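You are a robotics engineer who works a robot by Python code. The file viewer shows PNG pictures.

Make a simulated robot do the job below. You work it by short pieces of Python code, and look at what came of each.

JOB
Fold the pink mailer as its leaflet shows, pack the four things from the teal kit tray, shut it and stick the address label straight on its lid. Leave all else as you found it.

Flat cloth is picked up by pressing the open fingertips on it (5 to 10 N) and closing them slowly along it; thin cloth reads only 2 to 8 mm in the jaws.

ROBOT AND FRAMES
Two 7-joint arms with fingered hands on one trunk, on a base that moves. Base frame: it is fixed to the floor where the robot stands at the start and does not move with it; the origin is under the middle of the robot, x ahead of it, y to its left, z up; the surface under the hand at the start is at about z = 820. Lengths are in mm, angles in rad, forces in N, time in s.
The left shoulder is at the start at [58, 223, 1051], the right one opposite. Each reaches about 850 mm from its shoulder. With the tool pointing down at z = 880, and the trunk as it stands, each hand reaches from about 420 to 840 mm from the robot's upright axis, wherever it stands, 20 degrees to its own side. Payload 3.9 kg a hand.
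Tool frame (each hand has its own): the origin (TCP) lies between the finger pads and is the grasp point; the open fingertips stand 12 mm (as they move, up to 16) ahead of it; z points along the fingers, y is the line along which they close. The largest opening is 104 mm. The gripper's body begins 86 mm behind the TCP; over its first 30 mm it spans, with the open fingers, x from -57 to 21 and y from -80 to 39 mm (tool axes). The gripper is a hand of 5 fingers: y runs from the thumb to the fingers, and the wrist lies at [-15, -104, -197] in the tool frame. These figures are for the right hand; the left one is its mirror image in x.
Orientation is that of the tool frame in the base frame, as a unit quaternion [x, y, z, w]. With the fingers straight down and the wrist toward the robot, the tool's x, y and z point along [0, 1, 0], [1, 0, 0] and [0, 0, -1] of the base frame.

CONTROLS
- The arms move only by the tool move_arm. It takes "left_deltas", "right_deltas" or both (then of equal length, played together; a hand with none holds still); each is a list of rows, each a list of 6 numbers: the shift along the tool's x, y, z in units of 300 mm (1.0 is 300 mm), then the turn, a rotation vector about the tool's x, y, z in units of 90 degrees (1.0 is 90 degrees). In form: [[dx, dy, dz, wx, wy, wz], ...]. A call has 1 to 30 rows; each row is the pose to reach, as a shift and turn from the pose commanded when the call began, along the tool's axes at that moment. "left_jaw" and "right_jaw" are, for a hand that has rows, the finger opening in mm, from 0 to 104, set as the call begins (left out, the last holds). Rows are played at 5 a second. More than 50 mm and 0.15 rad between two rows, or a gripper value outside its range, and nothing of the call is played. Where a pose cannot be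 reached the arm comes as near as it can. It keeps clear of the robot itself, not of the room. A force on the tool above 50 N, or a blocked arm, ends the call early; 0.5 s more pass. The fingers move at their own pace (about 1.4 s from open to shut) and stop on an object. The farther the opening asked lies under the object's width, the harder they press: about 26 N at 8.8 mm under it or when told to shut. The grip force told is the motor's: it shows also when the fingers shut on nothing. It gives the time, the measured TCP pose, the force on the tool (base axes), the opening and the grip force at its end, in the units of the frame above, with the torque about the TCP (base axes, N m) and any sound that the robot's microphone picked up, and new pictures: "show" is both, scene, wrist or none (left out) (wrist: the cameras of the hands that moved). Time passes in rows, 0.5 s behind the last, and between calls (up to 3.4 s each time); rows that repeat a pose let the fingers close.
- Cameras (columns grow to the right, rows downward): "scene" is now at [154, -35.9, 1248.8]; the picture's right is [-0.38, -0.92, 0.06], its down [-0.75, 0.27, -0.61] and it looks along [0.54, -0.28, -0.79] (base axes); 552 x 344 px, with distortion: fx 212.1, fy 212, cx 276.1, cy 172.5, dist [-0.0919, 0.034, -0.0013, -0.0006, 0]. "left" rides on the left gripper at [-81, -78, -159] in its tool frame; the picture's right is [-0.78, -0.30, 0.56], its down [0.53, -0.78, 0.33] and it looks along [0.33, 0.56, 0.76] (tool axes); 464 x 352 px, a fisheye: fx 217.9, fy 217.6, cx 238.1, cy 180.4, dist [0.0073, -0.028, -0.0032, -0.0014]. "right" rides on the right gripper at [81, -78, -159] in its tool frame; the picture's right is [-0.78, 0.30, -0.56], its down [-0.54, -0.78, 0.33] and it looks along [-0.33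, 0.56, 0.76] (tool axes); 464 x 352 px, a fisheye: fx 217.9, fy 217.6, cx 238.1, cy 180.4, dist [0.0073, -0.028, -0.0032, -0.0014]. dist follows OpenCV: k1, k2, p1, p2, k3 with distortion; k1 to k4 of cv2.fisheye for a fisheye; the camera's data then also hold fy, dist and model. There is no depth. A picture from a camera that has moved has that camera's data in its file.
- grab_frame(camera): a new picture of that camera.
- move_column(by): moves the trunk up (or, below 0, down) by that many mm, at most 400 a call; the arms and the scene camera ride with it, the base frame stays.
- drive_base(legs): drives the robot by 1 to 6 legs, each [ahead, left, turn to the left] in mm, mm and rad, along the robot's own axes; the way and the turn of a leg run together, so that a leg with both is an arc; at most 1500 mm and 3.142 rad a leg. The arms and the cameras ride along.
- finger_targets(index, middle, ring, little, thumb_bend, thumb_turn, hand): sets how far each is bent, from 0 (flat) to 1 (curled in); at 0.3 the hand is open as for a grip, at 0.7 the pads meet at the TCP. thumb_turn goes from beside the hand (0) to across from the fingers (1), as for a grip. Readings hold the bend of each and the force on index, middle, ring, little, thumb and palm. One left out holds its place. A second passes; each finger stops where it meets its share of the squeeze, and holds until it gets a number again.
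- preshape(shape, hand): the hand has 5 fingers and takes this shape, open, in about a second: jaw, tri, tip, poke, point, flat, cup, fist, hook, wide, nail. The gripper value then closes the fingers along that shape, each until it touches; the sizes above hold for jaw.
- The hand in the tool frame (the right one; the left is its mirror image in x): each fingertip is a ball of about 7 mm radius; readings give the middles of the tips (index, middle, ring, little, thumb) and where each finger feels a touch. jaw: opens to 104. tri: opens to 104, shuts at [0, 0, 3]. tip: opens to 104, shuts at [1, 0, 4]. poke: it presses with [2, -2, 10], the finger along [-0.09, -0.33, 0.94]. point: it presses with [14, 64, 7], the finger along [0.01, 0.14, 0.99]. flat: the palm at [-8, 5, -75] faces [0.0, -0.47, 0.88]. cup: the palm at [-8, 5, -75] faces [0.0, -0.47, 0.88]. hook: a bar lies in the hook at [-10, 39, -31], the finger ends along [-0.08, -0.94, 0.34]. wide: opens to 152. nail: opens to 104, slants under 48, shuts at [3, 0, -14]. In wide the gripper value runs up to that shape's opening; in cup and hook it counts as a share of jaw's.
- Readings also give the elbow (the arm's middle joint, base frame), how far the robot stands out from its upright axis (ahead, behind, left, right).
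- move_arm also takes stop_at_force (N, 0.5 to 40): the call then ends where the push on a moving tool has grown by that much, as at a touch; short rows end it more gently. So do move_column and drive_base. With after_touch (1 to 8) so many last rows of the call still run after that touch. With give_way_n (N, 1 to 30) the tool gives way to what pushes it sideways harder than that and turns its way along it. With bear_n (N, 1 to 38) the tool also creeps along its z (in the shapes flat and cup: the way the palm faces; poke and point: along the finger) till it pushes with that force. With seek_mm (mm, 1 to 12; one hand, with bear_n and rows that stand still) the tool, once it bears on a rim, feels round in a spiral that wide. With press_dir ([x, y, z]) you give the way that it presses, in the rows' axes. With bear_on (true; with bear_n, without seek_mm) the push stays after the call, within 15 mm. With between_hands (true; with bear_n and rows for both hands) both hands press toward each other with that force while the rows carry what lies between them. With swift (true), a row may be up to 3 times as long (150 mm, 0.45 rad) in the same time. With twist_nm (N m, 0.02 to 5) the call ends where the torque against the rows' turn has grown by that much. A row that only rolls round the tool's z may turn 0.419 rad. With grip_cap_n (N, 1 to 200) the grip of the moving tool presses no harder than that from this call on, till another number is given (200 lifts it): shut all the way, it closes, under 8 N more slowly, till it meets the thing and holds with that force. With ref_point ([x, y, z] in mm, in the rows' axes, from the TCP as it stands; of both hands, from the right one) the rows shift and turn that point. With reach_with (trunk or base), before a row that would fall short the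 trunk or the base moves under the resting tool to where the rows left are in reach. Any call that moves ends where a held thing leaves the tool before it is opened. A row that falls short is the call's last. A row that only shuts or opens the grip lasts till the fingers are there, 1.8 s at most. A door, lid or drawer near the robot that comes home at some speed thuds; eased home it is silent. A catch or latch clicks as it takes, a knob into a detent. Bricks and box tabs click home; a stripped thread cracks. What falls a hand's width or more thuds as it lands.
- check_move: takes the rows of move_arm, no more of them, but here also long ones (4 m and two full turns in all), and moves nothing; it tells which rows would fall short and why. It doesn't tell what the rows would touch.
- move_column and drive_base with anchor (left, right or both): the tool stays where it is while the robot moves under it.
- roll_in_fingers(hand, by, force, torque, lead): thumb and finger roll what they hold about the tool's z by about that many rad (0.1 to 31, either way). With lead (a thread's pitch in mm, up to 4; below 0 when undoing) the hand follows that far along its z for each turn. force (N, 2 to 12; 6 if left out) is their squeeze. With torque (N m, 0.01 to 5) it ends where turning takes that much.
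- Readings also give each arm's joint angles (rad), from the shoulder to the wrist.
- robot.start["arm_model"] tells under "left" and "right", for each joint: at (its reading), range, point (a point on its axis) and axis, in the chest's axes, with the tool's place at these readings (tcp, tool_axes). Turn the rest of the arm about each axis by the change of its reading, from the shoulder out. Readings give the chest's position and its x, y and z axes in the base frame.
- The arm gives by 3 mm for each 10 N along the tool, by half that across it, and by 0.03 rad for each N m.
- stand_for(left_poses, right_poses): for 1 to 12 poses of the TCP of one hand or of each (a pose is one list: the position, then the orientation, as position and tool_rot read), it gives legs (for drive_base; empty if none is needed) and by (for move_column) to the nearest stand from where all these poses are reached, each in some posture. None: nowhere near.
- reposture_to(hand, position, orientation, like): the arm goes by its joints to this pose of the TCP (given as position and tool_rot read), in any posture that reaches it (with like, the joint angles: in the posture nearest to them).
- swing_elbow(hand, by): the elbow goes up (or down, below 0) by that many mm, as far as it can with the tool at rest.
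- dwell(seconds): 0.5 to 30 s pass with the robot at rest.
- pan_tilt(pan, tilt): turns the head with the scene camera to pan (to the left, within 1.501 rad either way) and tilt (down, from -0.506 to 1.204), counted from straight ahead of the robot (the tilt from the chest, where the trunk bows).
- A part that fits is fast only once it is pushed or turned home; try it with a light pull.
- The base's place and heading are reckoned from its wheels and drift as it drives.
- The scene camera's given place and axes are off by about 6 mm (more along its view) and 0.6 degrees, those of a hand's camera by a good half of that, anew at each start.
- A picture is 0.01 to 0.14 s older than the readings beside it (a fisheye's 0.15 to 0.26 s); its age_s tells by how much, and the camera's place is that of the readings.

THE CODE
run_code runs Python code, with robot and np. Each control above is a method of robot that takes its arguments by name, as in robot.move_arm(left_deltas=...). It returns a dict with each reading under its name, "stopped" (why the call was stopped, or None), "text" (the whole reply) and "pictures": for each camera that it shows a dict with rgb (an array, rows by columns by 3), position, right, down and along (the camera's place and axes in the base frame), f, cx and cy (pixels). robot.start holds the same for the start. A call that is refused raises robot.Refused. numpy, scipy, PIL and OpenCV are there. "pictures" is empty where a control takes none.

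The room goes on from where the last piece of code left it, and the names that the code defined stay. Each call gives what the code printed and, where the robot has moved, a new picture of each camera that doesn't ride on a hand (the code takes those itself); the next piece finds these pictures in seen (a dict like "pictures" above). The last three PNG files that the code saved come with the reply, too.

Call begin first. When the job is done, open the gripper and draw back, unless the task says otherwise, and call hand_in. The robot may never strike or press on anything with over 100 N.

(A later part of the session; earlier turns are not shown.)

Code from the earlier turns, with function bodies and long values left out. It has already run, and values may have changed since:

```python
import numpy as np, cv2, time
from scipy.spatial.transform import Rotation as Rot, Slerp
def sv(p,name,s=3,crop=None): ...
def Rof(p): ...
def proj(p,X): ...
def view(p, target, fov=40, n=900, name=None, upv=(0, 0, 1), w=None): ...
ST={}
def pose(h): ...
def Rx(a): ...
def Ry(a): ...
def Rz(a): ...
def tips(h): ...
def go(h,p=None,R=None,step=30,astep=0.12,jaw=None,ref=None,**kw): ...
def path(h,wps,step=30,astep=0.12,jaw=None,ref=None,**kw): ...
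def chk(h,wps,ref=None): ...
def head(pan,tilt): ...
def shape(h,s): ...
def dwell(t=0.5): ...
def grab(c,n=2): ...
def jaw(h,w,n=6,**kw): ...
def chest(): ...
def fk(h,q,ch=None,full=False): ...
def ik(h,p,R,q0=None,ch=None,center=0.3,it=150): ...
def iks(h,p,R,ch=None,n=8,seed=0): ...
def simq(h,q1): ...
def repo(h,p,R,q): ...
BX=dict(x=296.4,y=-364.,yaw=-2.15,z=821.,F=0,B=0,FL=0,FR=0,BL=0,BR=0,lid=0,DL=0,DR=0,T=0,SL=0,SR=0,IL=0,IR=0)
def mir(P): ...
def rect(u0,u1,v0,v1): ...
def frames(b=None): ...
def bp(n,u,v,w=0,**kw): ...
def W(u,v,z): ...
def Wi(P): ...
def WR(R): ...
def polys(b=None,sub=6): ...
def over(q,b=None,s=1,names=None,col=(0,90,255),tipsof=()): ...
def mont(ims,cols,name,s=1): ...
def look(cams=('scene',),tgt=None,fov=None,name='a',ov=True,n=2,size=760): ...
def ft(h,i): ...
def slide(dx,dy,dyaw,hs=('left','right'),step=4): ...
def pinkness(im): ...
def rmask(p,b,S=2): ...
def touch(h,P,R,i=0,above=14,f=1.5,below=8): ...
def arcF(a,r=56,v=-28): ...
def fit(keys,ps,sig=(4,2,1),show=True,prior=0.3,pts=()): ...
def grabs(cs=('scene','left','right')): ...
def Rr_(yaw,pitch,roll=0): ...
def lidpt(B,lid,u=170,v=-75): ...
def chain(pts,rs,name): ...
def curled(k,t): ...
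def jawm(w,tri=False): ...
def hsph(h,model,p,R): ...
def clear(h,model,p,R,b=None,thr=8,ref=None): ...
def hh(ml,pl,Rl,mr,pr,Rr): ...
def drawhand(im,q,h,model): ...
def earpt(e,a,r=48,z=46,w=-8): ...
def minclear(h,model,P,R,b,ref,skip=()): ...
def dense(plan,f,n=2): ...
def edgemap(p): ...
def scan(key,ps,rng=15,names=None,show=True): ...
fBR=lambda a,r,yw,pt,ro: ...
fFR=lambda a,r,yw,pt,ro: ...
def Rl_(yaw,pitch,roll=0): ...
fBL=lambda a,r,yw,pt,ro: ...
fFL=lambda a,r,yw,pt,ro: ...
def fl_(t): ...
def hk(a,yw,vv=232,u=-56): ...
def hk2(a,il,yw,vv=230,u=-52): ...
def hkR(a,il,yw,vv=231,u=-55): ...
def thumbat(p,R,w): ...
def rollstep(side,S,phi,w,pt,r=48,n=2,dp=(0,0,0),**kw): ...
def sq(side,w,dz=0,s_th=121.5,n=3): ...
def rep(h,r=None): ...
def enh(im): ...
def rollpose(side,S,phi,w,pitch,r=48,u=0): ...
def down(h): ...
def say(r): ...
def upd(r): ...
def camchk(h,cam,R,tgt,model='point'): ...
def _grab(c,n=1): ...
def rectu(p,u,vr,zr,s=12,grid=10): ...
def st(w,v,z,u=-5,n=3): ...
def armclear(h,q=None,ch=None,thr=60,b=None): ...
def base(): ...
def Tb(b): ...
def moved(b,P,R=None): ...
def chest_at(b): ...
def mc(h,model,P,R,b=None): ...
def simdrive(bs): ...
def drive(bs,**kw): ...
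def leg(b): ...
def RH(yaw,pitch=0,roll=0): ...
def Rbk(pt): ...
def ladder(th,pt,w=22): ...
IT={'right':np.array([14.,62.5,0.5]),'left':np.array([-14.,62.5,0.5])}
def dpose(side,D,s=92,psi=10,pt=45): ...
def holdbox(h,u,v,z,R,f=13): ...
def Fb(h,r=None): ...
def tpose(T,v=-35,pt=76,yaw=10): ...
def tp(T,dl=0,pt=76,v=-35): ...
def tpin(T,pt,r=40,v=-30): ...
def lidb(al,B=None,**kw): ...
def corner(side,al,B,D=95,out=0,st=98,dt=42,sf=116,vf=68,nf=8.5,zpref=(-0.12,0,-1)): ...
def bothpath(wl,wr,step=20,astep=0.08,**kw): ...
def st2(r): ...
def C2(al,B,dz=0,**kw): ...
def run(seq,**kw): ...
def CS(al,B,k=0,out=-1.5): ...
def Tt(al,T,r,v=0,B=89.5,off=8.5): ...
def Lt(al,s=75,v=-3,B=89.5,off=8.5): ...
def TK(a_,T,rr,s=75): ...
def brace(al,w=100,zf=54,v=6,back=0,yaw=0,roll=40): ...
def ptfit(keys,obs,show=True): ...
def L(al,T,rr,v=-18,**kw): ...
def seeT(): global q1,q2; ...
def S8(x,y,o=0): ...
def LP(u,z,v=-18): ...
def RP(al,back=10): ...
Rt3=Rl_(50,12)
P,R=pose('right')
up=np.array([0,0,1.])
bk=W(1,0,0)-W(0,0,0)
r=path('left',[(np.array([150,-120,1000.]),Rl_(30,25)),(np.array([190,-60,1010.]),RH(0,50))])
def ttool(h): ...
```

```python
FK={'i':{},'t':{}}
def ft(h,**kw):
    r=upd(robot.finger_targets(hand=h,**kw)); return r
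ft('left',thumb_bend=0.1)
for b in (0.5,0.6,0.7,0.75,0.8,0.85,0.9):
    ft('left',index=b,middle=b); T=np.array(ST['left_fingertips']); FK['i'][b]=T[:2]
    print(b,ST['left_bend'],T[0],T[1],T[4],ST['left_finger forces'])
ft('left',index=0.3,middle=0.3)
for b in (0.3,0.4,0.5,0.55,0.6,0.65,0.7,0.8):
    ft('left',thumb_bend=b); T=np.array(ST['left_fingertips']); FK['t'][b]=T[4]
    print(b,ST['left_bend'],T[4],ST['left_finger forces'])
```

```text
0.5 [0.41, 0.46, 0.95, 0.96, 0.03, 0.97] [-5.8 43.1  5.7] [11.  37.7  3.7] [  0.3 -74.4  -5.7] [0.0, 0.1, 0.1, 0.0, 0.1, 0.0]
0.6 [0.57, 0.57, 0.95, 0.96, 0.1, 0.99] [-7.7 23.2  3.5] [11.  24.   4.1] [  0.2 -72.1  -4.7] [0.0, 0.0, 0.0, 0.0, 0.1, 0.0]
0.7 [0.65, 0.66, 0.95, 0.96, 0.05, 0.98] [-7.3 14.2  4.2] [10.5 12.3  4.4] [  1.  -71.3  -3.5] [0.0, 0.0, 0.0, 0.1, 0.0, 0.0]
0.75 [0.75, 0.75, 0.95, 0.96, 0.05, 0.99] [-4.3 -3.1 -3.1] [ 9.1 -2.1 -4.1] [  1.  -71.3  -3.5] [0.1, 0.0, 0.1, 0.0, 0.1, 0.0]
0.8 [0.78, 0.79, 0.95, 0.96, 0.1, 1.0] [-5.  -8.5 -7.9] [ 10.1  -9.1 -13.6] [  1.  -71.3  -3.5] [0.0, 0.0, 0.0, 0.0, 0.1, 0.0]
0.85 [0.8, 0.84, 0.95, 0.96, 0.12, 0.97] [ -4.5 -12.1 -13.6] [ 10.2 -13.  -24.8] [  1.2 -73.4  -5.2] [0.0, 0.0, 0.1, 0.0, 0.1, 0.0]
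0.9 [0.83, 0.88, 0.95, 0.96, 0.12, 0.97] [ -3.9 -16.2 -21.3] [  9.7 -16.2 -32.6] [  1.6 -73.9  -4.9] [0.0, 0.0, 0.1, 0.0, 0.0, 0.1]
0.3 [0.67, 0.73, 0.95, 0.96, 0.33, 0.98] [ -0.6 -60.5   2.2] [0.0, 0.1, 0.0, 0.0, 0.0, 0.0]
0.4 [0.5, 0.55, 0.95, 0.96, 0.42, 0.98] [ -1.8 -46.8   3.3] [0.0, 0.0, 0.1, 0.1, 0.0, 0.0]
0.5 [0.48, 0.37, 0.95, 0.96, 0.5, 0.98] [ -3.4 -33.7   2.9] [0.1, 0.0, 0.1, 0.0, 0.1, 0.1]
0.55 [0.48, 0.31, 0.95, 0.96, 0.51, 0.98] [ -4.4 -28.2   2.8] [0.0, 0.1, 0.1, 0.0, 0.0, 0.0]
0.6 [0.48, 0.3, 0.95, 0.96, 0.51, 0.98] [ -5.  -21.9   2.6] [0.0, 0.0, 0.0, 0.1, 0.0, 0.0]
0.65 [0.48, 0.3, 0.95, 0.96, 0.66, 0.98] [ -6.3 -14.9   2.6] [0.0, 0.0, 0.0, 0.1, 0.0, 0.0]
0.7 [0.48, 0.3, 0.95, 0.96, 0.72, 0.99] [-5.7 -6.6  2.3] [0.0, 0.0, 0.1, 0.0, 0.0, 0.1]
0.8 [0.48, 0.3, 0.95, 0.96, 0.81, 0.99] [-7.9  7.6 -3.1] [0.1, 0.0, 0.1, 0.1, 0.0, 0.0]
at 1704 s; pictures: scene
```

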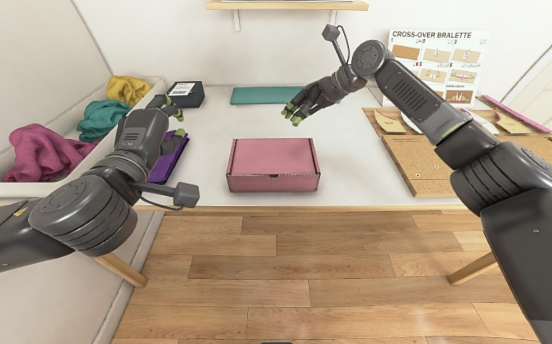

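```python
shape('left','tri')
am=robot.start['arm_model']
for h in ('left',):
    print([ (np.round(j['range'],2).tolist()) for j in am[h]['joints']] if 'joints' in am[h] else am[h])
def RU(yaw,down=0): # palm up, tool z sloping down by 'down'
    R0=np.array([[0,-1,0],[0,0,-1],[1,0,0]],float).T
    return Rz(yaw)@Ry(down)@R0
print(RU(0,10))
def q_(R): return Rot.from_matrix(R).as_quat().tolist()
for h in ('left','right'):
  for nm,P,R in [('disp',[637,124,894],RU(0,3)),('lid',[228,-269,912],RU(0,13)),('dispPD',[637,124,894],RH(0,58))]:
    try:
        r=robot.stand_for(**{h+'_poses':[P+q_(R)]})
        print(h,nm,{k:r[k] for k in r if k not in('pictures',)} if r else r)
    except Exception as e: print(h,nm,e)
print(ik.__doc__, ik('left',np.array([190,-60,1010.]),RH(0,50)))
```

```text
{'at': array([ 1.808,  0.085, -0.816,  1.277,  0.76 , -1.939,  0.802]), 'range': array([[-1.152,  2.967],
       [-0.401,  2.566],
       [-2.566,  2.566],
       [ 0.035,  2.513],
       [-2.862,  2.862],
       [-2.007,  2.007],
       [-3.002,  3.002]]), 'point': array([[ 38.3, 155.5,   0.1],
       [ 38.3, 225. ,   0. ],
       [133.5, 233.3,  23.2],
       [353.5, 238.2,  90.8],
       [390.3, 179.3, 161. ],
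       [427.9,  41.7, 309.1],
       [467.9,  41.6, 271.4]]), 'axis': array([[-0.   , -1.   ,  0.002],
       [-0.236,  0.002,  0.972],
       [-0.968, -0.085, -0.235],
       [ 0.228, -0.684, -0.693],
       [-0.183,  0.669, -0.72 ],
       [-0.493, -0.696, -0.521],
       [-0.728,  0.002,  0.686]]), 'slides': [False, False, False, False, False, False, False], 'tcp': array([564.1,  26.2, 132.3]), 'tool_axes': array([[ 0.   ,  1.   , -0.003],
       [ 0.986,  0.   ,  0.169],
       [ 0.169, -0.003, -0.986]])}
[[ 0.    -0.174  0.985]
 [-1.     0.     0.   ]
 [ 0.    -0.985 -0.174]]
left disp {'stopped': None, 'text': 'legs: [[225.0, 75.0, 0.0]]\nby: 0.0', 'legs': [[225.0, 75.0, 0.0]], 'by': 0.0}
left lid {'stopped': None, 'text': 'legs: []\nby: 0.0', 'legs': [], 'by': 0.0}
left dispPD {'stopped': None, 'text': 'legs: [[150.0, 75.0, 0.0]]\nby: -100.0', 'legs': [[150.0, 75.0, 0.0]], 'by': -100.0}
right disp {'stopped': None, 'text': 'legs: [[300.0, 300.0, 0.0]]\nby: -100.0', 'legs': [[300.0, 300.0, 0.0]], 'by': -100.0}
right lid {'stopped': None, 'text': 'legs: []\nby: 0.0', 'legs': [], 'by': 0.0}
right dispPD {'stopped': None, 'text': 'legs: [[300.0, 300.0, 0.0]]\nby: 0.0', 'legs': [[300.0, 300.0, 0.0]], 'by': 0.0}
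None (array([ 1.408,  1.05 , -1.148,  2.488,  0.086, -1.418,  1.349]), np.float64(6.1620461958073634e-06), np.float64(0.02522049037283214))
at 1705 s; pictures: scene
```

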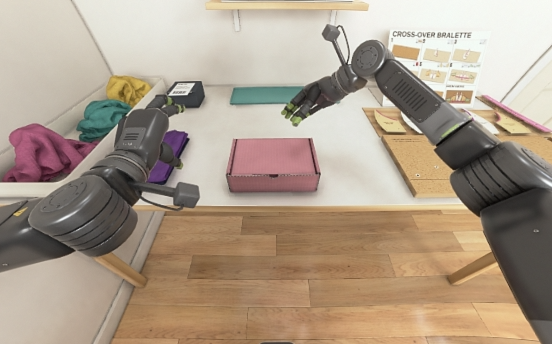

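```python
rng=np.random.default_rng(0)
LIM=am['left']['range']
def sols(h,P,R,b,n=14,dz=0):
    ch=chest_at(np.array(b,float)); ch=(ch[0]+np.array([0,0,dz]),ch[1]); out=[]
    L=am[h]['range']
    for i in range(n):
        q0=L[:,0]+(L[:,1]-L[:,0])*(0.15+0.7*rng.random(7))
        q,e,m=ik(h,np.array(P,float),R,q0,ch)
        if e<0.5 and not any(np.abs(q-o[0]).max()<0.4 for o in out):
            pts=fk(h,q,ch,True)[2]; out.append((q,m,pts[3],pts[5]))
    return sorted(out,key=lambda o:-o[1])
for b in [(-60,-100,0),(-120,-100,0),(-60,0,0),(-120,0,0)]:
    print('base',b)
    for q,m,el,wr in sols('left',[637,124,894],RU(0,3),b)[:4]: print('  ',np.round(q,2),round(m,2),np.round(el),np.round(wr))
for b in [(-331,-400,0),(-400,-400,0),(-400,-500,0)]:
    print('base',b)
    for q,m,el,wr in sols('left',[228,-269,912],RU(2,13),b)[:4]: print('  ',np.round(q,2),round(m,2),np.round(el),np.round(wr))
```

```text
base (-60, -100, 0)
   [ 1.66  0.77 -1.57  1.71  0.72 -1.06 -1.98] 0.81 [ 249.  339. 1024.] [ 445.  109. 1009.]
   [ 1.73  0.77 -1.67  1.71 -2.4   1.03  1.21] 0.46 [ 251.  339. 1040.] [ 446.  109. 1009.]
   [-0.98  2.51  0.85  1.71 -2.31  0.75  1.56] 0.05 [ 258.  305. 1144.] [ 445.  109. 1009.]
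   [-0.98  2.51  0.85  1.71  0.83 -0.75 -1.58] 0.05 [ 258.  305. 1144.] [ 445.  109. 1009.]
base (-120, -100, 0)
   [ 1.69  0.64 -1.6   1.42  0.81 -0.94 -2.1 ] 0.9 [ 216.  305. 1030.] [ 445.  109. 1009.]
   [ 1.77  0.64 -1.73  1.42 -2.29  0.89  1.1 ] 0.57 [ 217.  304. 1050.] [ 446.  109. 1009.]
   [ 1.06 -0.34  0.4   1.42 -0.33 -1.3   2.81] 0.06 [195.  22. 862.] [ 445.  109. 1009.]
   [ 1.07 -0.36  0.44  1.42  2.79  1.29 -0.36] 0.04 [195.  15. 867.] [ 446.  109. 1009.]
base (-60, 0, 0)
   [ 1.66  0.53 -1.57  1.64  0.66 -1.2  -1.85] 0.8 [ 295.  371. 1020.] [ 445.  109. 1009.]
   [ 1.85  0.5  -1.83  1.64 -2.39  1.09  1.44] 0.48 [ 297.  366. 1070.] [ 446.  109. 1009.]
base (-120, 0, 0)
   [ 1.69  0.42 -1.6   1.35  0.74 -1.05 -1.97] 0.82 [ 249.  339. 1027.] [ 445.  109. 1009.]
   [ 1.82  0.4  -1.82  1.35 -2.3   0.96  1.28] 0.57 [ 251.  334. 1065.] [ 446.  109. 1009.]
   [ 1.01 -0.36  0.1   1.35  2.77  1.29 -0.02] 0.04 [184. 111. 855.] [ 446.  109. 1009.]
base (-331, -400, 0)
   [ 1.91  0.65 -1.71  2.1   0.96 -1.43 -1.58] 0.41 [   2.    6. 1087.] [  60. -290. 1058.]
   [ 1.97  0.64 -1.78  2.1  -2.16  1.39  1.59] 0.41 [   0.    4. 1101.] [  60. -290. 1058.]
base (-400, -400, 0)
   [ 1.92  0.58 -1.75  1.84 -2.15  1.29  1.42] 0.67 [ -57.  -12. 1091.] [  60. -290. 1058.]
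   [ 1.83  0.59 -1.64  1.84  0.95 -1.36 -1.77] 0.65 [ -55.  -10. 1068.] [  60. -290. 1058.]
   [ 0.86 -0.38 -0.05  1.84  2.72  1.82 -0.04] 0.02 [-131. -300.  823.] [  60. -290. 1058.]
base (-400, -500, 0)
   [ 1.77  0.86 -1.56  1.91  0.96 -1.28 -1.98] 0.61 [-110.  -39. 1051.] [  60. -290. 1058.]
   [ 1.83  0.86 -1.64  1.91 -2.16  1.24  1.19] 0.61 [-110.  -39. 1063.] [  60. -290. 1058.]
   [-0.83  2.42  0.86  1.91  1.13 -0.9  -1.73] 0.14 [-115.  -70. 1172.] [  60. -290. 1058.]
   [ 0.92 -0.37  0.26  1.91 -0.41 -1.82  2.79] 0.03 [-116. -390.  833.] [  60. -290. 1058.]
at 1705 s; pictures: none, as the robot has not moved
```

```python
PRn=np.array([200,-470,1010.]); RRn=RH(35,25)
print(chk('right',[(np.array([300,-380,1010.]),RH(50,0,10)),(PRn,RRn)]))
r=path('right',[(np.array([300,-380,1010.]),RH(50,0,10)),(PRn,RRn)])
q0=np.array(ST['left_joint angles'])
Pt=np.array([330,-40,1010.]); Rt=RU(0,5)
s=sols('left',Pt,Rt,base())
for o in s: print(np.round(o[0],2),round(o[1],2),np.round(o[2]),np.round(o[3]))
q1_=[o[0] for o in s if o[0][6]<-1 and 0<o[0][4]<2 and o[0][0]>1][0]
for t in np.linspace(0,1,9):
    q=q0+(q1_-q0)*t; P,R,pts,_=fk('left',q,None,True)
    S,rr,nm=hsph('left',jawm(100),P,R)
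    print(round(t,2),np.round(P),'low',round((S[:,2]-rr).min()),np.round(S[np.argmin(S[:,2]-rr)]),'cam',np.round(P+R@np.array([-81,-78,-159])),'el',np.round(pts[3]),'wr',np.round(pts[5]))
pr=grab('right',3); ps=grab('scene',3)
mont([view(pr,W(0,0,50),fov=50,n=700,w=900)['rgb'],view(ps,W(0,0,50),fov=30,n=700,w=900)['rgb']],2,'a',0.85)
```

```text
every row is in reach
right fingertips at the last pose, as now bent (base frame): [[239.0, -436.0, 1029.0], [250.0, -449.0, 1030.0], [259.0, -463.0, 1034.0], [259.0, -481.0, 1050.0], [157.0, -500.0, 983.0]]
R p=[ 199.  -471.9 1007.9] F=[-0.5  0.2  0.6] w=96.5 ff=[0.0, 0.1, 0.0, 0.0, 0.0, 0.1] |   
[ 1.93  0.8  -1.56  1.8   1.01 -1.25 -2.05] 0.71 [ -33.  189. 1094.] [ 143.  -55. 1131.]
[ 1.98  0.8  -1.63  1.8  -2.11  1.22  1.11] 0.71 [ -35.  189. 1105.] [ 143.  -55. 1131.]
[-0.78  2.44  0.99  1.8   1.18 -0.93 -1.87] 0.13 [ -54.  168. 1191.] [ 143.  -55. 1131.]
[-0.77  2.44  0.98  1.8  -1.96  0.93  1.28] 0.12 [ -54.  167. 1192.] [ 143.  -55. 1131.]
[ 1.12 -0.37  0.26  1.8  -0.4  -1.8   2.81] 0.03 [ -10. -146.  886.] [ 143.  -55. 1131.]
0.0 [ 186.  -58. 1013.] low 959 [152. -58. 967.] cam [  15. -140. 1055.] el [-101.  245. 1001.] wr [ -32.  -44. 1060.]
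0.12 [204. -45. 993.] low 947 [166. -26. 955.] cam [  33. -134. 1017.] el [ -90.  239. 1009.] wr [  -8.  -47. 1065.]
0.25 [221. -32. 982.] low 951 [182.   2. 959.] cam [  44. -113.  989.] el [ -79.  233. 1018.] wr [  16.  -50. 1071.]
0.38 [238. -21. 979.] low 951 [ 37. -84. 977.] cam [ 53. -83. 976.] el [ -69.  226. 1028.] wr [  40.  -53. 1078.]
0.5 [256. -15. 981.] low 950 [287. -57. 957.] cam [ 64. -47. 979.] el [ -60.  219. 1039.] wr [  62.  -55. 1086.]
0.62 [275. -14. 987.] low 940 [296. -50. 947.] cam [ 81. -12. 997.] el [ -51.  212. 1051.] wr [  84.  -56. 1095.]
0.75 [295. -18. 995.] low 935 [289. -51. 944.] cam [ 106.   16. 1027.] el [ -44.  204. 1065.] wr [ 104.  -56. 1105.]
0.88 [ 314.  -28. 1002.] low 937 [298. -41. 945.] cam [ 140.   34. 1063.] el [ -38.  197. 1079.] wr [ 124.  -56. 1117.]
1.0 [ 330.  -40. 1010.] low 944 [310. -51. 952.] cam [ 178.   41. 1102.] el [ -33.  189. 1094.] wr [ 143.  -55. 1131.]
at 1709 s; pictures: scene, a.png
```

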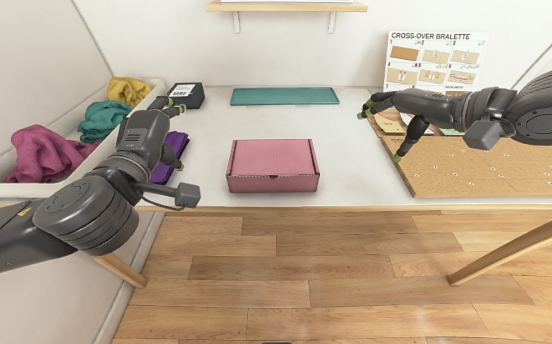

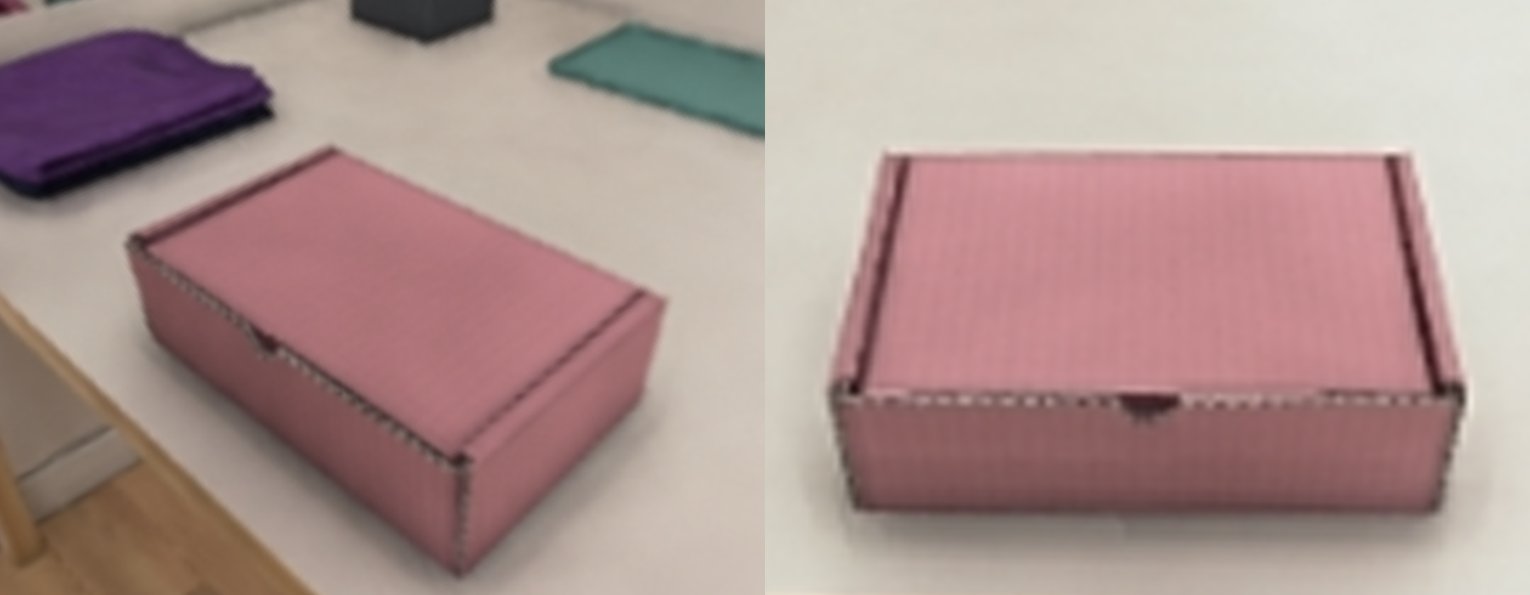

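```python
wps=[]
for t in np.linspace(0,1,13)[1:]:
    q=q0+(q1_-q0)*t; P,R=fk('left',q)[:2]
    wps.append((P+np.array([0,0,25*np.sin(np.pi*t)]),R))
wps[-1]=(Pt,Rt)
print(chk('left',wps))
```

```text
every row is in reach
left fingertips at the last pose, as now bent (base frame): [[328.0, -32.0, 950.0], [329.0, -50.0, 950.0], [276.0, -66.0, 1021.0], [269.0, -77.0, 1022.0], [337.0, -40.0, 1068.0]]
at 1709 s; pictures: scene
```

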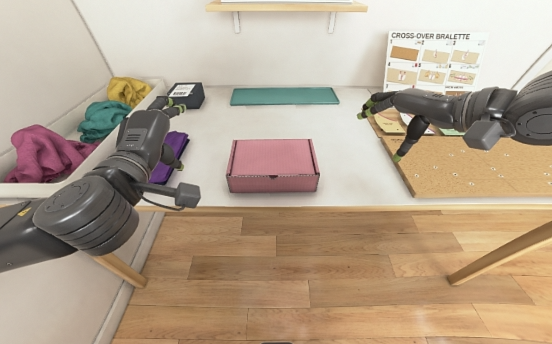

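```python
jaw('left',36,8,grip_cap_n=14)
r=path('left',wps,astep=0.1)
print(ST['left_joint angles'],ST['left_elbow'],ST['left_fingertips'],ST['left_width'])
for w in (24,12,0):
    jaw('left',w,7); print(w,ST['left_width'],ST['left_fingertips'],ST['left_finger forces'],ST['left_grip_force'])
pl=grab('left',3); pr=grab('right',3)
P,R=pose('left')
mont([view(pl,P,fov=70,n=700,w=900)['rgb'],view(pr,P+R@np.array([0,0,-50]),fov=30,n=700,w=900)['rgb']],2,'a',0.85)
jaw('left',30,6); print(ST['left_width'],ST['left_fingertips'])
```

```text
L p=[ 330.6  -40.5 1010.6] F=[ 0.7 -0.4  0.3] w=37.6 ff=[0.0, 0.0, 0.0, 0.0, 0.1, 0.0] |   
[2.112, 0.796, -1.792, 1.812, 1.072, -1.133, -1.967] [-42.6, 186.7, 1134.0] [[-7.9, 23.9, 4.6], [9.6, 25.3, 3.8], [24.9, -7.1, -55.1], [37.2, -7.7, -60.8], [0.3, -26.9, 3.2]] 37.6
24 24.3 [[-8.2, 19.1, 3.6], [8.9, 18.4, 3.5], [24.6, -6.6, -55.9], [36.3, -7.4, -62.8], [-0.2, -19.7, 3.0]] [0.0, 0.1, 0.0, 0.0, 0.0, 0.1] 0.0
12 11.2 [[-9.4, 13.5, 4.6], [9.0, 13.3, 3.3], [24.5, -6.8, -55.5], [36.8, -8.0, -62.4], [0.4, -13.6, 3.1]] [0.1, 0.0, 0.0, 0.0, 0.1, 0.0] 0.0
0 0.2 [[-8.5, 3.1, 3.7], [8.5, 3.6, 2.6], [24.9, -6.4, -64.3], [36.3, -5.9, -70.4], [-0.1, -2.8, 2.7]] [0.0, 0.0, 0.1, 0.1, 0.0, 0.0] 13.7
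31.4 [[-9.4, 22.3, 3.7], [7.3, 22.1, 3.7], [25.2, -8.0, -55.7], [36.8, -7.7, -62.3], [0.2, -23.5, 3.1]]
at 1729 s; pictures: scene, a.png
```

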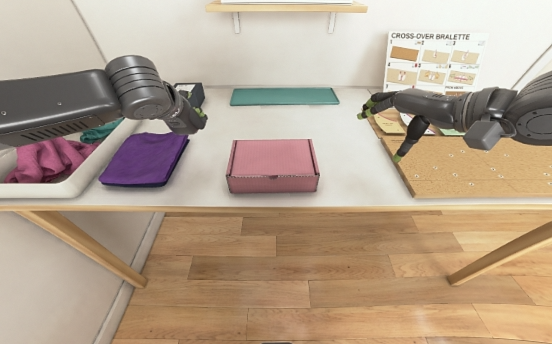

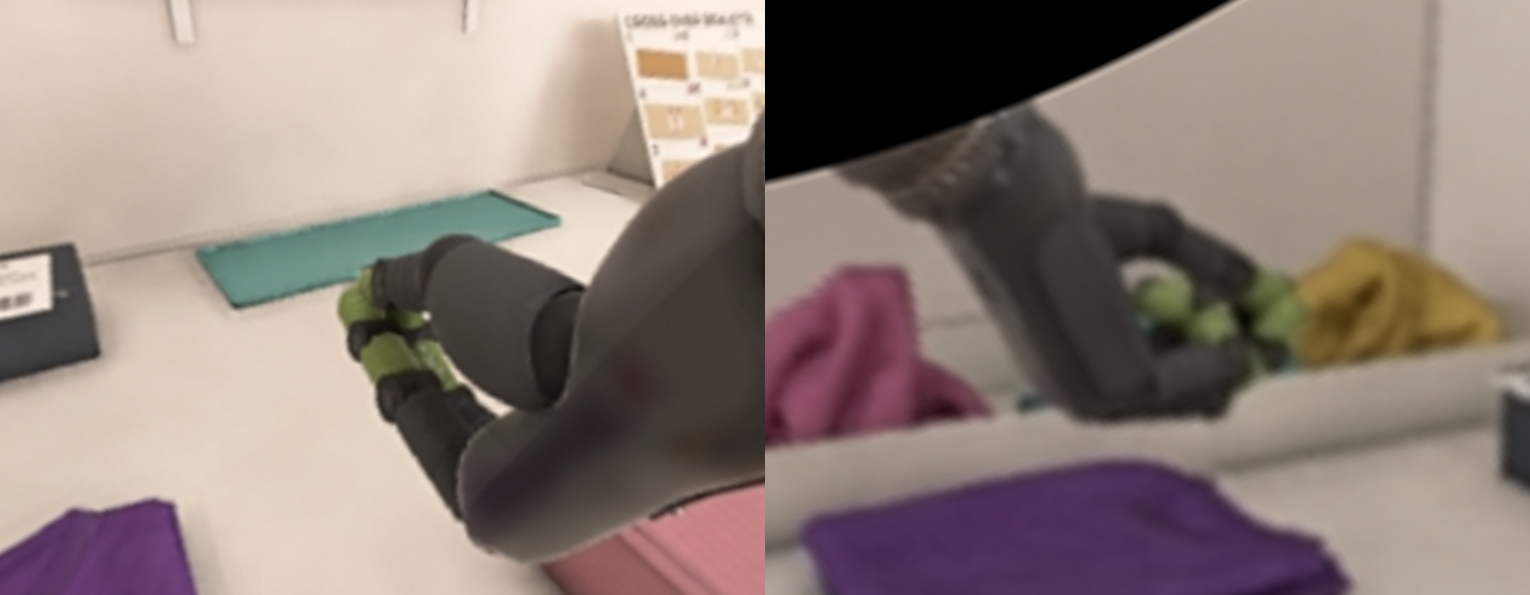

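```python
print(simdrive([(-130,-110,0)]))
r=drive([(-130,-110,0)])
print(pose('left')[0],pose('right')[0])
head(-0.25,0.05)
ps=grab('scene',4); sv(ps['rgb'],'b') if False else None
from PIL import Image
Image.fromarray(ps['rgb']).resize((1380,860),Image.LANCZOS).save('b.png')
head(0.2,0.55)
pl=grab('left',3); pr=grab('right',3); ps=grab('scene',3)
LC=np.array([680,124,895.])
mont([view(pl,LC,fov=60,n=700,w=900)['rgb'],view(ps,LC,fov=25,n=700,w=900)['rgb']],2,'a',0.85)
```

```text
{'left': 65, 'right': 77}
base [-135.3   -110.2      0.003] None
[ 524.1  108.9 1011.4] [ 394.7 -321.5 1010. ]
at 1734 s; pictures: scene, b.png, a.png
```

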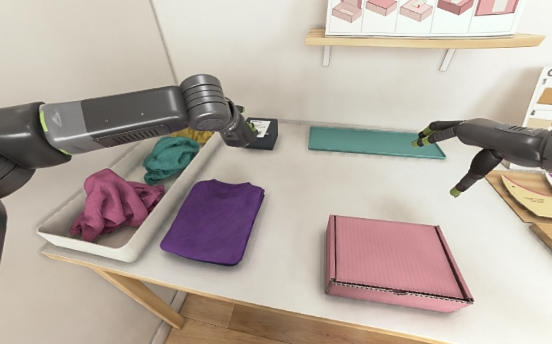

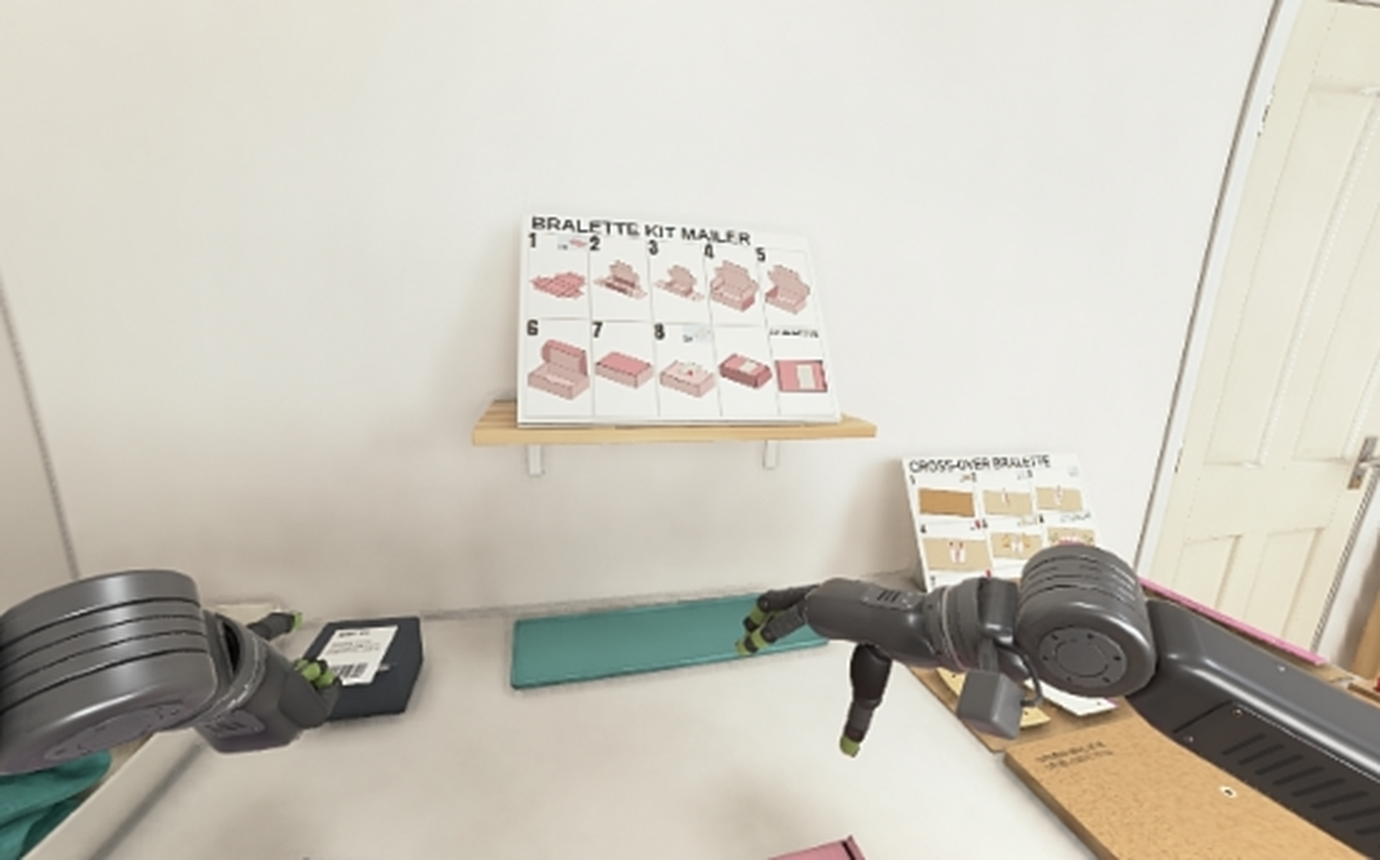

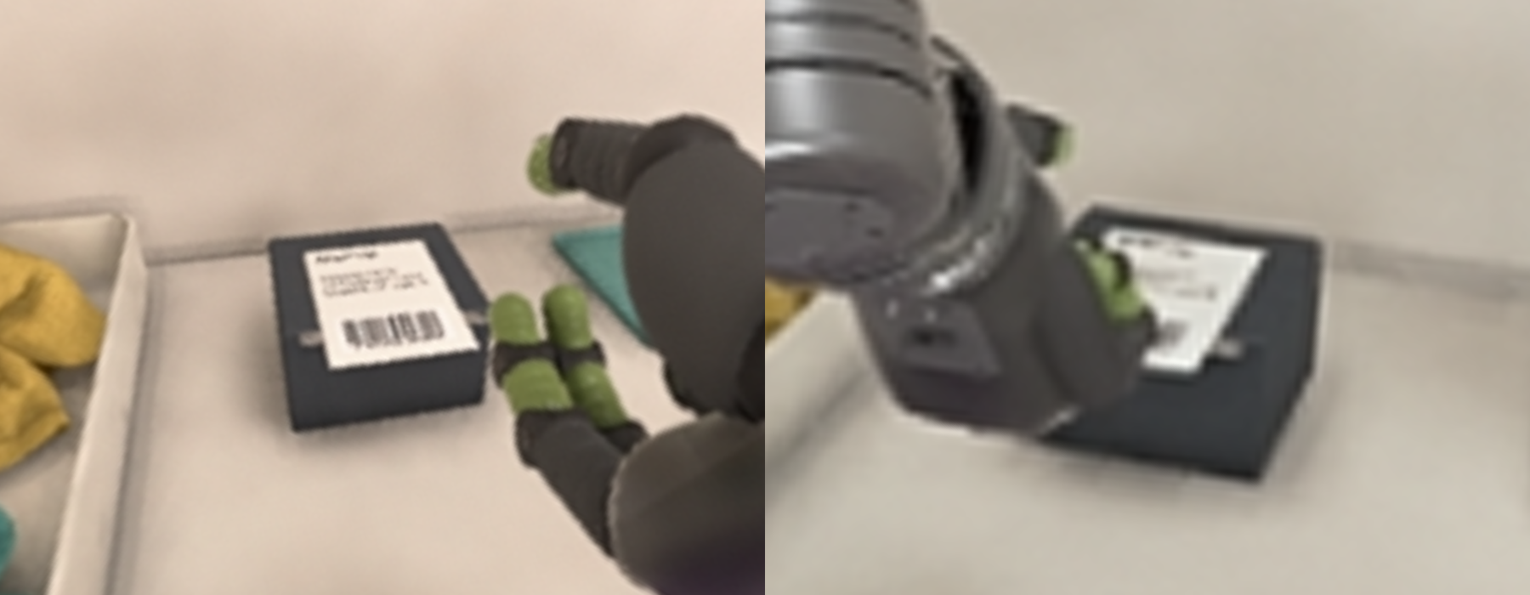

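```python
VS=[pl]
R3=RU(0,3)
for P in [(560,40,975),(575,70,930),(560,150,950),(575,124,915)]:
    go('left',np.array(P,float),R3,step=20,hold=2,quiet=True); dwell(0.5)
    VS.append(grab('left',4)); print(pose('left')[0],ST['left_force'],ST['left_elbow'])
QS=[view(p,np.array([660,124,893.]),fov=45,n=600,w=800) for p in VS]
mont([q['rgb'] for q in QS],3,'a',0.66)
```

```text
[558.9  38.5 975.1] [0.3, 0.3, -0.4] [198.6, 278.5, 1117.2]
[577.1  72.1 931.2] [-0.6, -0.4, -0.3] [195.8, 292.7, 1094.0]
[558.3 149.5 949.8] [1.4, 0.4, 0.3] [147.6, 348.5, 1098.5]
[573.9 124.3 914.8] [0.9, 0.0, 0.2] [174.2, 322.3, 1081.4]
at 1742 s; pictures: scene, a.png
```

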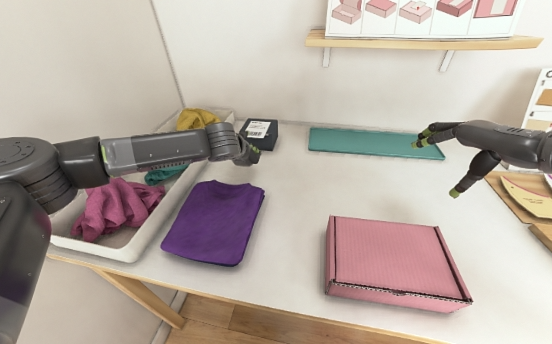

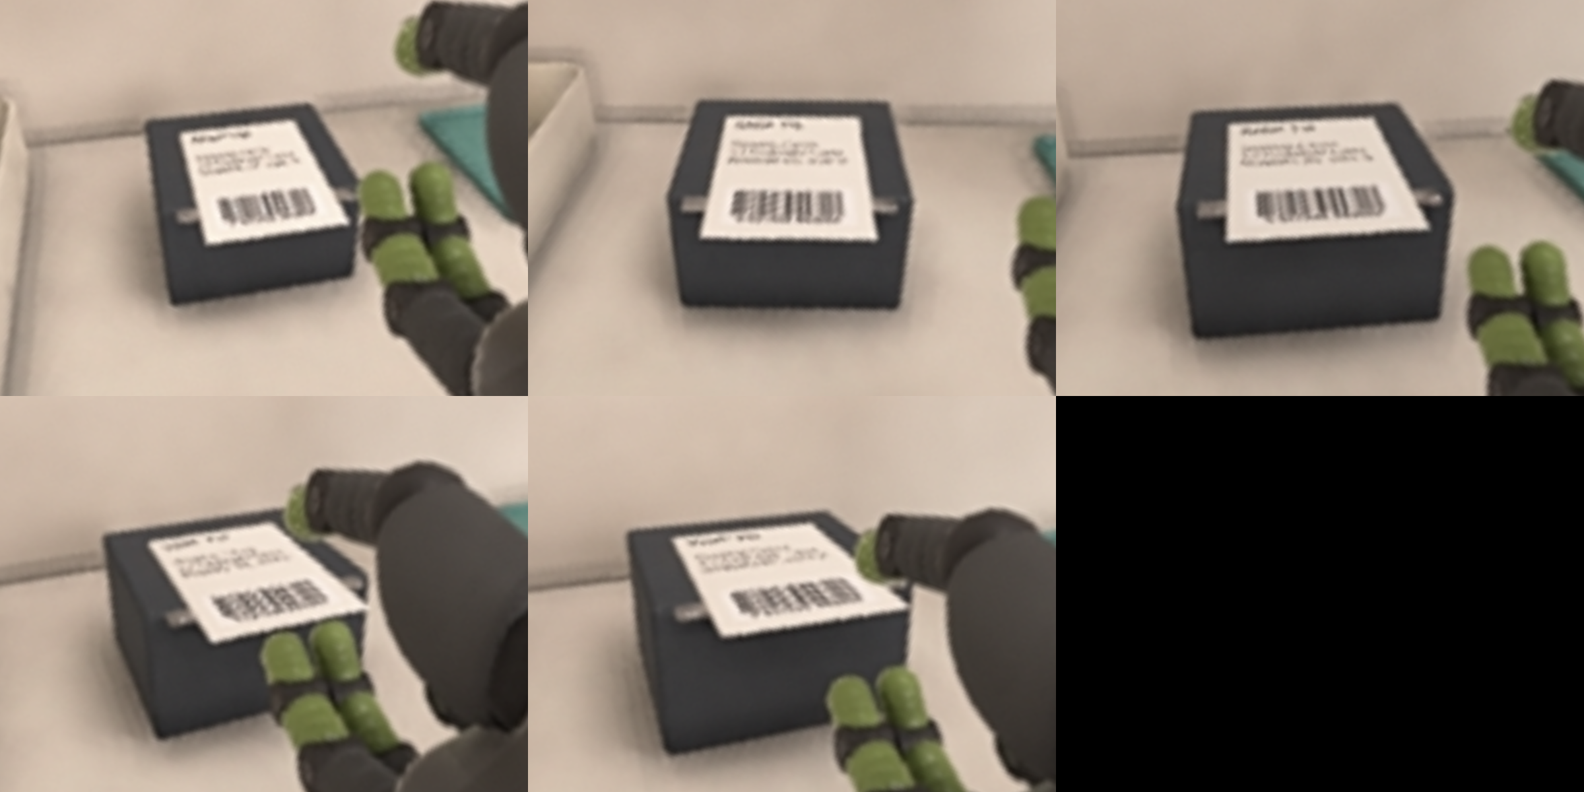

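```python
from scipy.ndimage import map_coordinates
from scipy.optimize import least_squares
def lab_pts(m,st):
    # m: x,y,z of the near-edge middle, yaw,pitch(down +),roll, L, Wd ; st: (s along 0..1, t across -0.5..0.5)
    R=Rz(m[3])@Ry(m[4])@Rx(m[5]); st=np.atleast_2d(st)
    return np.array(m[:3])+np.c_[st[:,0]*m[6],st[:,1]*m[7],np.zeros(len(st))]@R.T
def lab_edges(n=12):
    a=np.linspace(0.06,0.94,n); E=[]
    for t in a: E+=[((0,t-.5),(-1,0)),((1,t-.5),(1,0)),((t,.5),(0,1)),((t,-.5),(0,-1))]
    return np.array([e[0] for e in E]),np.array([e[1] for e in E],float)
def lab_fit(m,views,free=range(8),rad=(6,3,2),thr=25,chan=lambda im:im.min(2),prior=0.02):
    m=np.array(m,float); free=list(free); st,dn=lab_edges(16); tg=np.c_[dn[:,1],dn[:,0]]
    for rd in rad:
        obs=[]
        for p in views:
            g=chan(p['rgb'].astype(float)); uv=proj(p,lab_pts(m,st)); t=proj(p,lab_pts(m,st+tg*0.01))-uv; o=proj(p,lab_pts(m,st+dn*0.01))-uv
            n=np.c_[t[:,1],-t[:,0]]; n/=np.linalg.norm(n,axis=1)[:,None]; n*=np.sign((n*o).sum(1))[:,None]
            ks=np.arange(-rd-1,rd+1.01,0.25); S=uv[:,None,:]+n[:,None,:]*ks[None,:,None]
            I=map_coordinates(g,[S[...,1],S[...,0]],order=3,mode='nearest'); D=I[:,:-8]-I[:,8:]
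            j=D.argmax(1); ok=(D.max(1)>thr)&(j>0)&(j<D.shape[1]-1)&(I[np.arange(len(j)),j]>0.8*np.percentile(I,90))
            obs.append((p,ok,uv+n*ks[j+4][:,None],n))
        m0=m.copy()
        def res(x):
            mm=m0.copy(); mm[free]=x
            return np.concatenate([((proj(p,lab_pts(mm,st))-e)*n).sum(1)[ok] for p,ok,e,n in obs]+[(x-m0[free])*prior])
        s=least_squares(res,m[free],loss='soft_l1',f_scale=0.5); m[free]=s.x
    print(np.round(m,2),'n',[int(o[1].sum()) for o in obs],'med',np.round(np.median(np.abs(s.fun)),2))
    return m
def lab_over(q,m):
    im=q['rgb'].copy(); c=proj(q,lab_pts(m,[(0,.5),(0,-.5),(1,-.5),(1,.5)]))
    cv2.polylines(im,[np.round(c*16).astype(np.int32)],True,(255,0,0),1,cv2.LINE_AA,4); return im
print(Ry(10)@np.array([1,0,0]))
M=lab_fit([624,124,894,0,0,0,114,77],VS,rad=(7,5,3,2))
for p in VS: lab_fit(M,[p],free=range(6),rad=(2,2))
mont([lab_over(q,M) for q in QS],3,'a',0.66)
```

```text
[ 0.985  0.    -0.174]
[622.91 125.25 897.01  -0.46  -0.2   -0.18 114.71  76.27] n [64, 64, 64, 64, 61] med 0.25
[622.28 124.62 896.83  -0.34  -0.24  -0.07 114.71  76.27] n [64] med 0.02
[623.26 125.38 896.74  -0.5   -0.24   0.11 114.71  76.27] n [64] med 0.02
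[624.02 124.81 896.75  -0.41  -0.3   -0.01 114.71  76.27] n [64] med 0.02
[621.42 125.92 897.15  -0.32  -0.22   0.05 114.71  76.27] n [64] med 0.03
[622.39 125.6  897.62  -0.26  -0.3    0.03 114.71  76.27] n [61] med 0.02
at 1742 s; pictures: a.png
```

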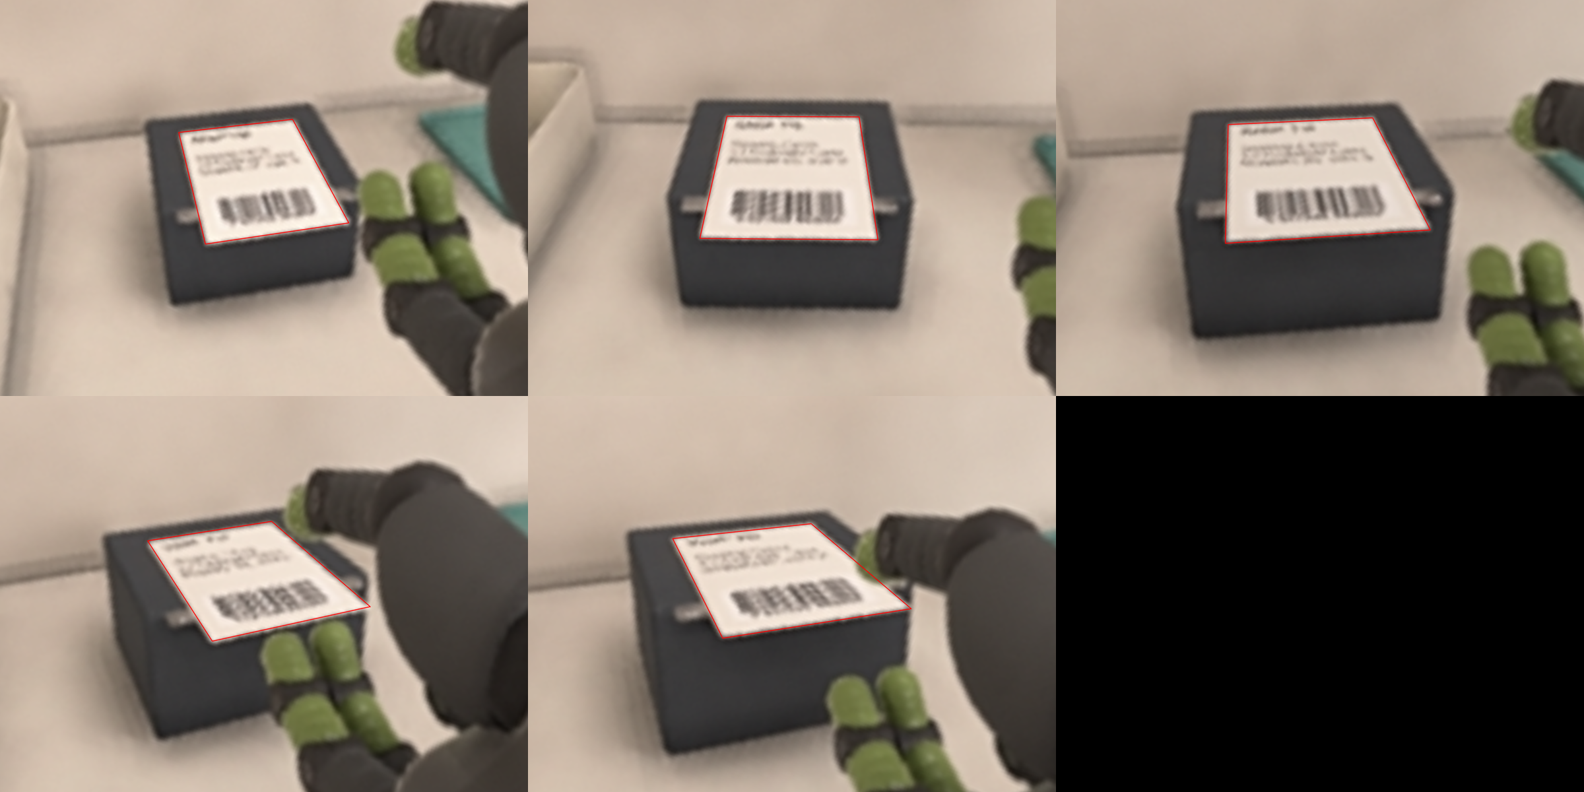

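```python
R0=RU(-0.4,0)
go('left',np.array([598,125.4,897.]),R0,step=8,hold=2); go('left',np.array([598,125.4,897.]),R0,hold=2,quiet=True); dwell(0.5)
def lab_now(m,free=range(6),rad=(4,2,2),name='a',fov=50,extra=None):
    global pL,qL
    pL=grab('left',4); m2=lab_fit(m,[pL],free=free,rad=rad); P,R=pose('left')
    print('near-edge mid in tool',np.round(R.T@(m2[:3]-P),1),'axis in tool',np.round(R.T@Rz(m2[3])@Ry(m2[4])@np.array([1,0,0]),3))
    qL=view(pL,lab_pts(m2,[(0.3,0)])[0],fov=fov,n=700,w=900)
    ims=[qL['rgb'],lab_over(qL,m2)]+(extra or [])
    mont(ims,2,name,0.85); return m2
M1=lab_now(M); print(pose('left')[0],ST['left_force'],np.round(tips('left'),1))
```

```text
L p=[599.1 123.5 896.8] F=[-0.1  0.   0.3] w=31.4 ff=[0.0, 0.0, 0.0, 0.0, 0.0, 0.1] |   ['left_mean force: [-0.07, 0.2, -0.02]', 'right_mean force: [0.07, -0.39, 0.19]']
[619.32 126.29 895.83  -0.21  -0.14  -0.06 114.71  76.27] n [51] med 0.02
near-edge mid in tool [ 0.   1.9 21.9] axis in tool [-0.003 -0.001  1.   ]
[597.4 126.5 897.7] [0.4, 0.3, -0.4] [[601.2 135.8 875.4]
 [601.1 119.1 875.6]
 [541.5 101.7 905.8]
 [534.8  90.2 905.5]
 [600.5 126.4 921.2]]
at 1744 s; pictures: scene, a.png
```

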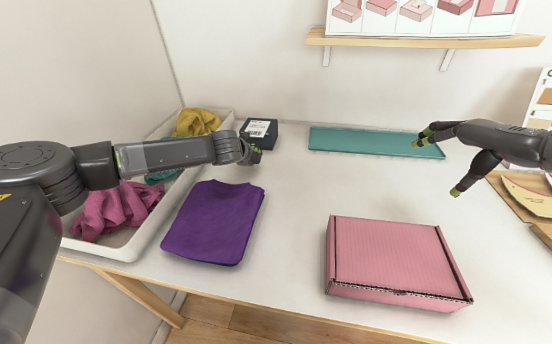

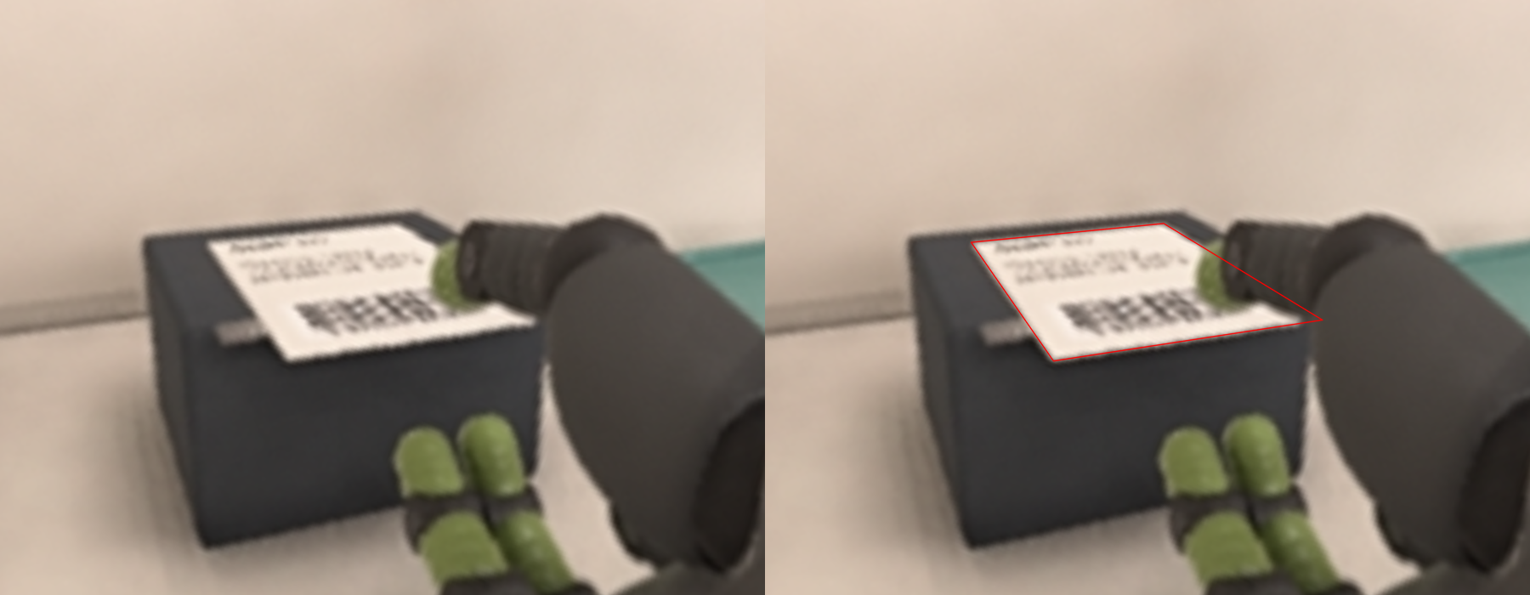

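```python
P,R=pose('left')
r=go('left',P+np.array([31,0,-1.5]),R0,step=3,stop_at_force=3,hold=1); 
jaw('left',16,5); dwell(0.5)
print(pose('left')[0],ST['left_force'],ST['left_finger forces'],ST['left_fingertips'])
M1=lab_now(M1)
```

```text
L p=[629.3 126.1 894.8] F=[-0.4  0.7  0.6] w=31.4 ff=[0.1, 0.0, 0.0, 0.0, 0.1, 0.0] |   
[629.  125.9 894.8] [0.0, 0.4, -0.6] [0.1, 0.0, 0.0, 0.0, 0.0, 0.0] [[-9.3, 14.0, 4.7], [8.9, 15.2, 4.1], [24.7, -6.5, -55.9], [36.2, -8.6, -61.4], [0.3, -15.9, 2.8]]
[622.52 125.29 897.75  -0.48   0.05   0.   114.71  76.27] n [41] med 0.01
near-edge mid in tool [ 0.7 -2.9 -6.5] axis in tool [-0.003 -0.002  1.   ]
at 1749 s; pictures: scene, a.png
```

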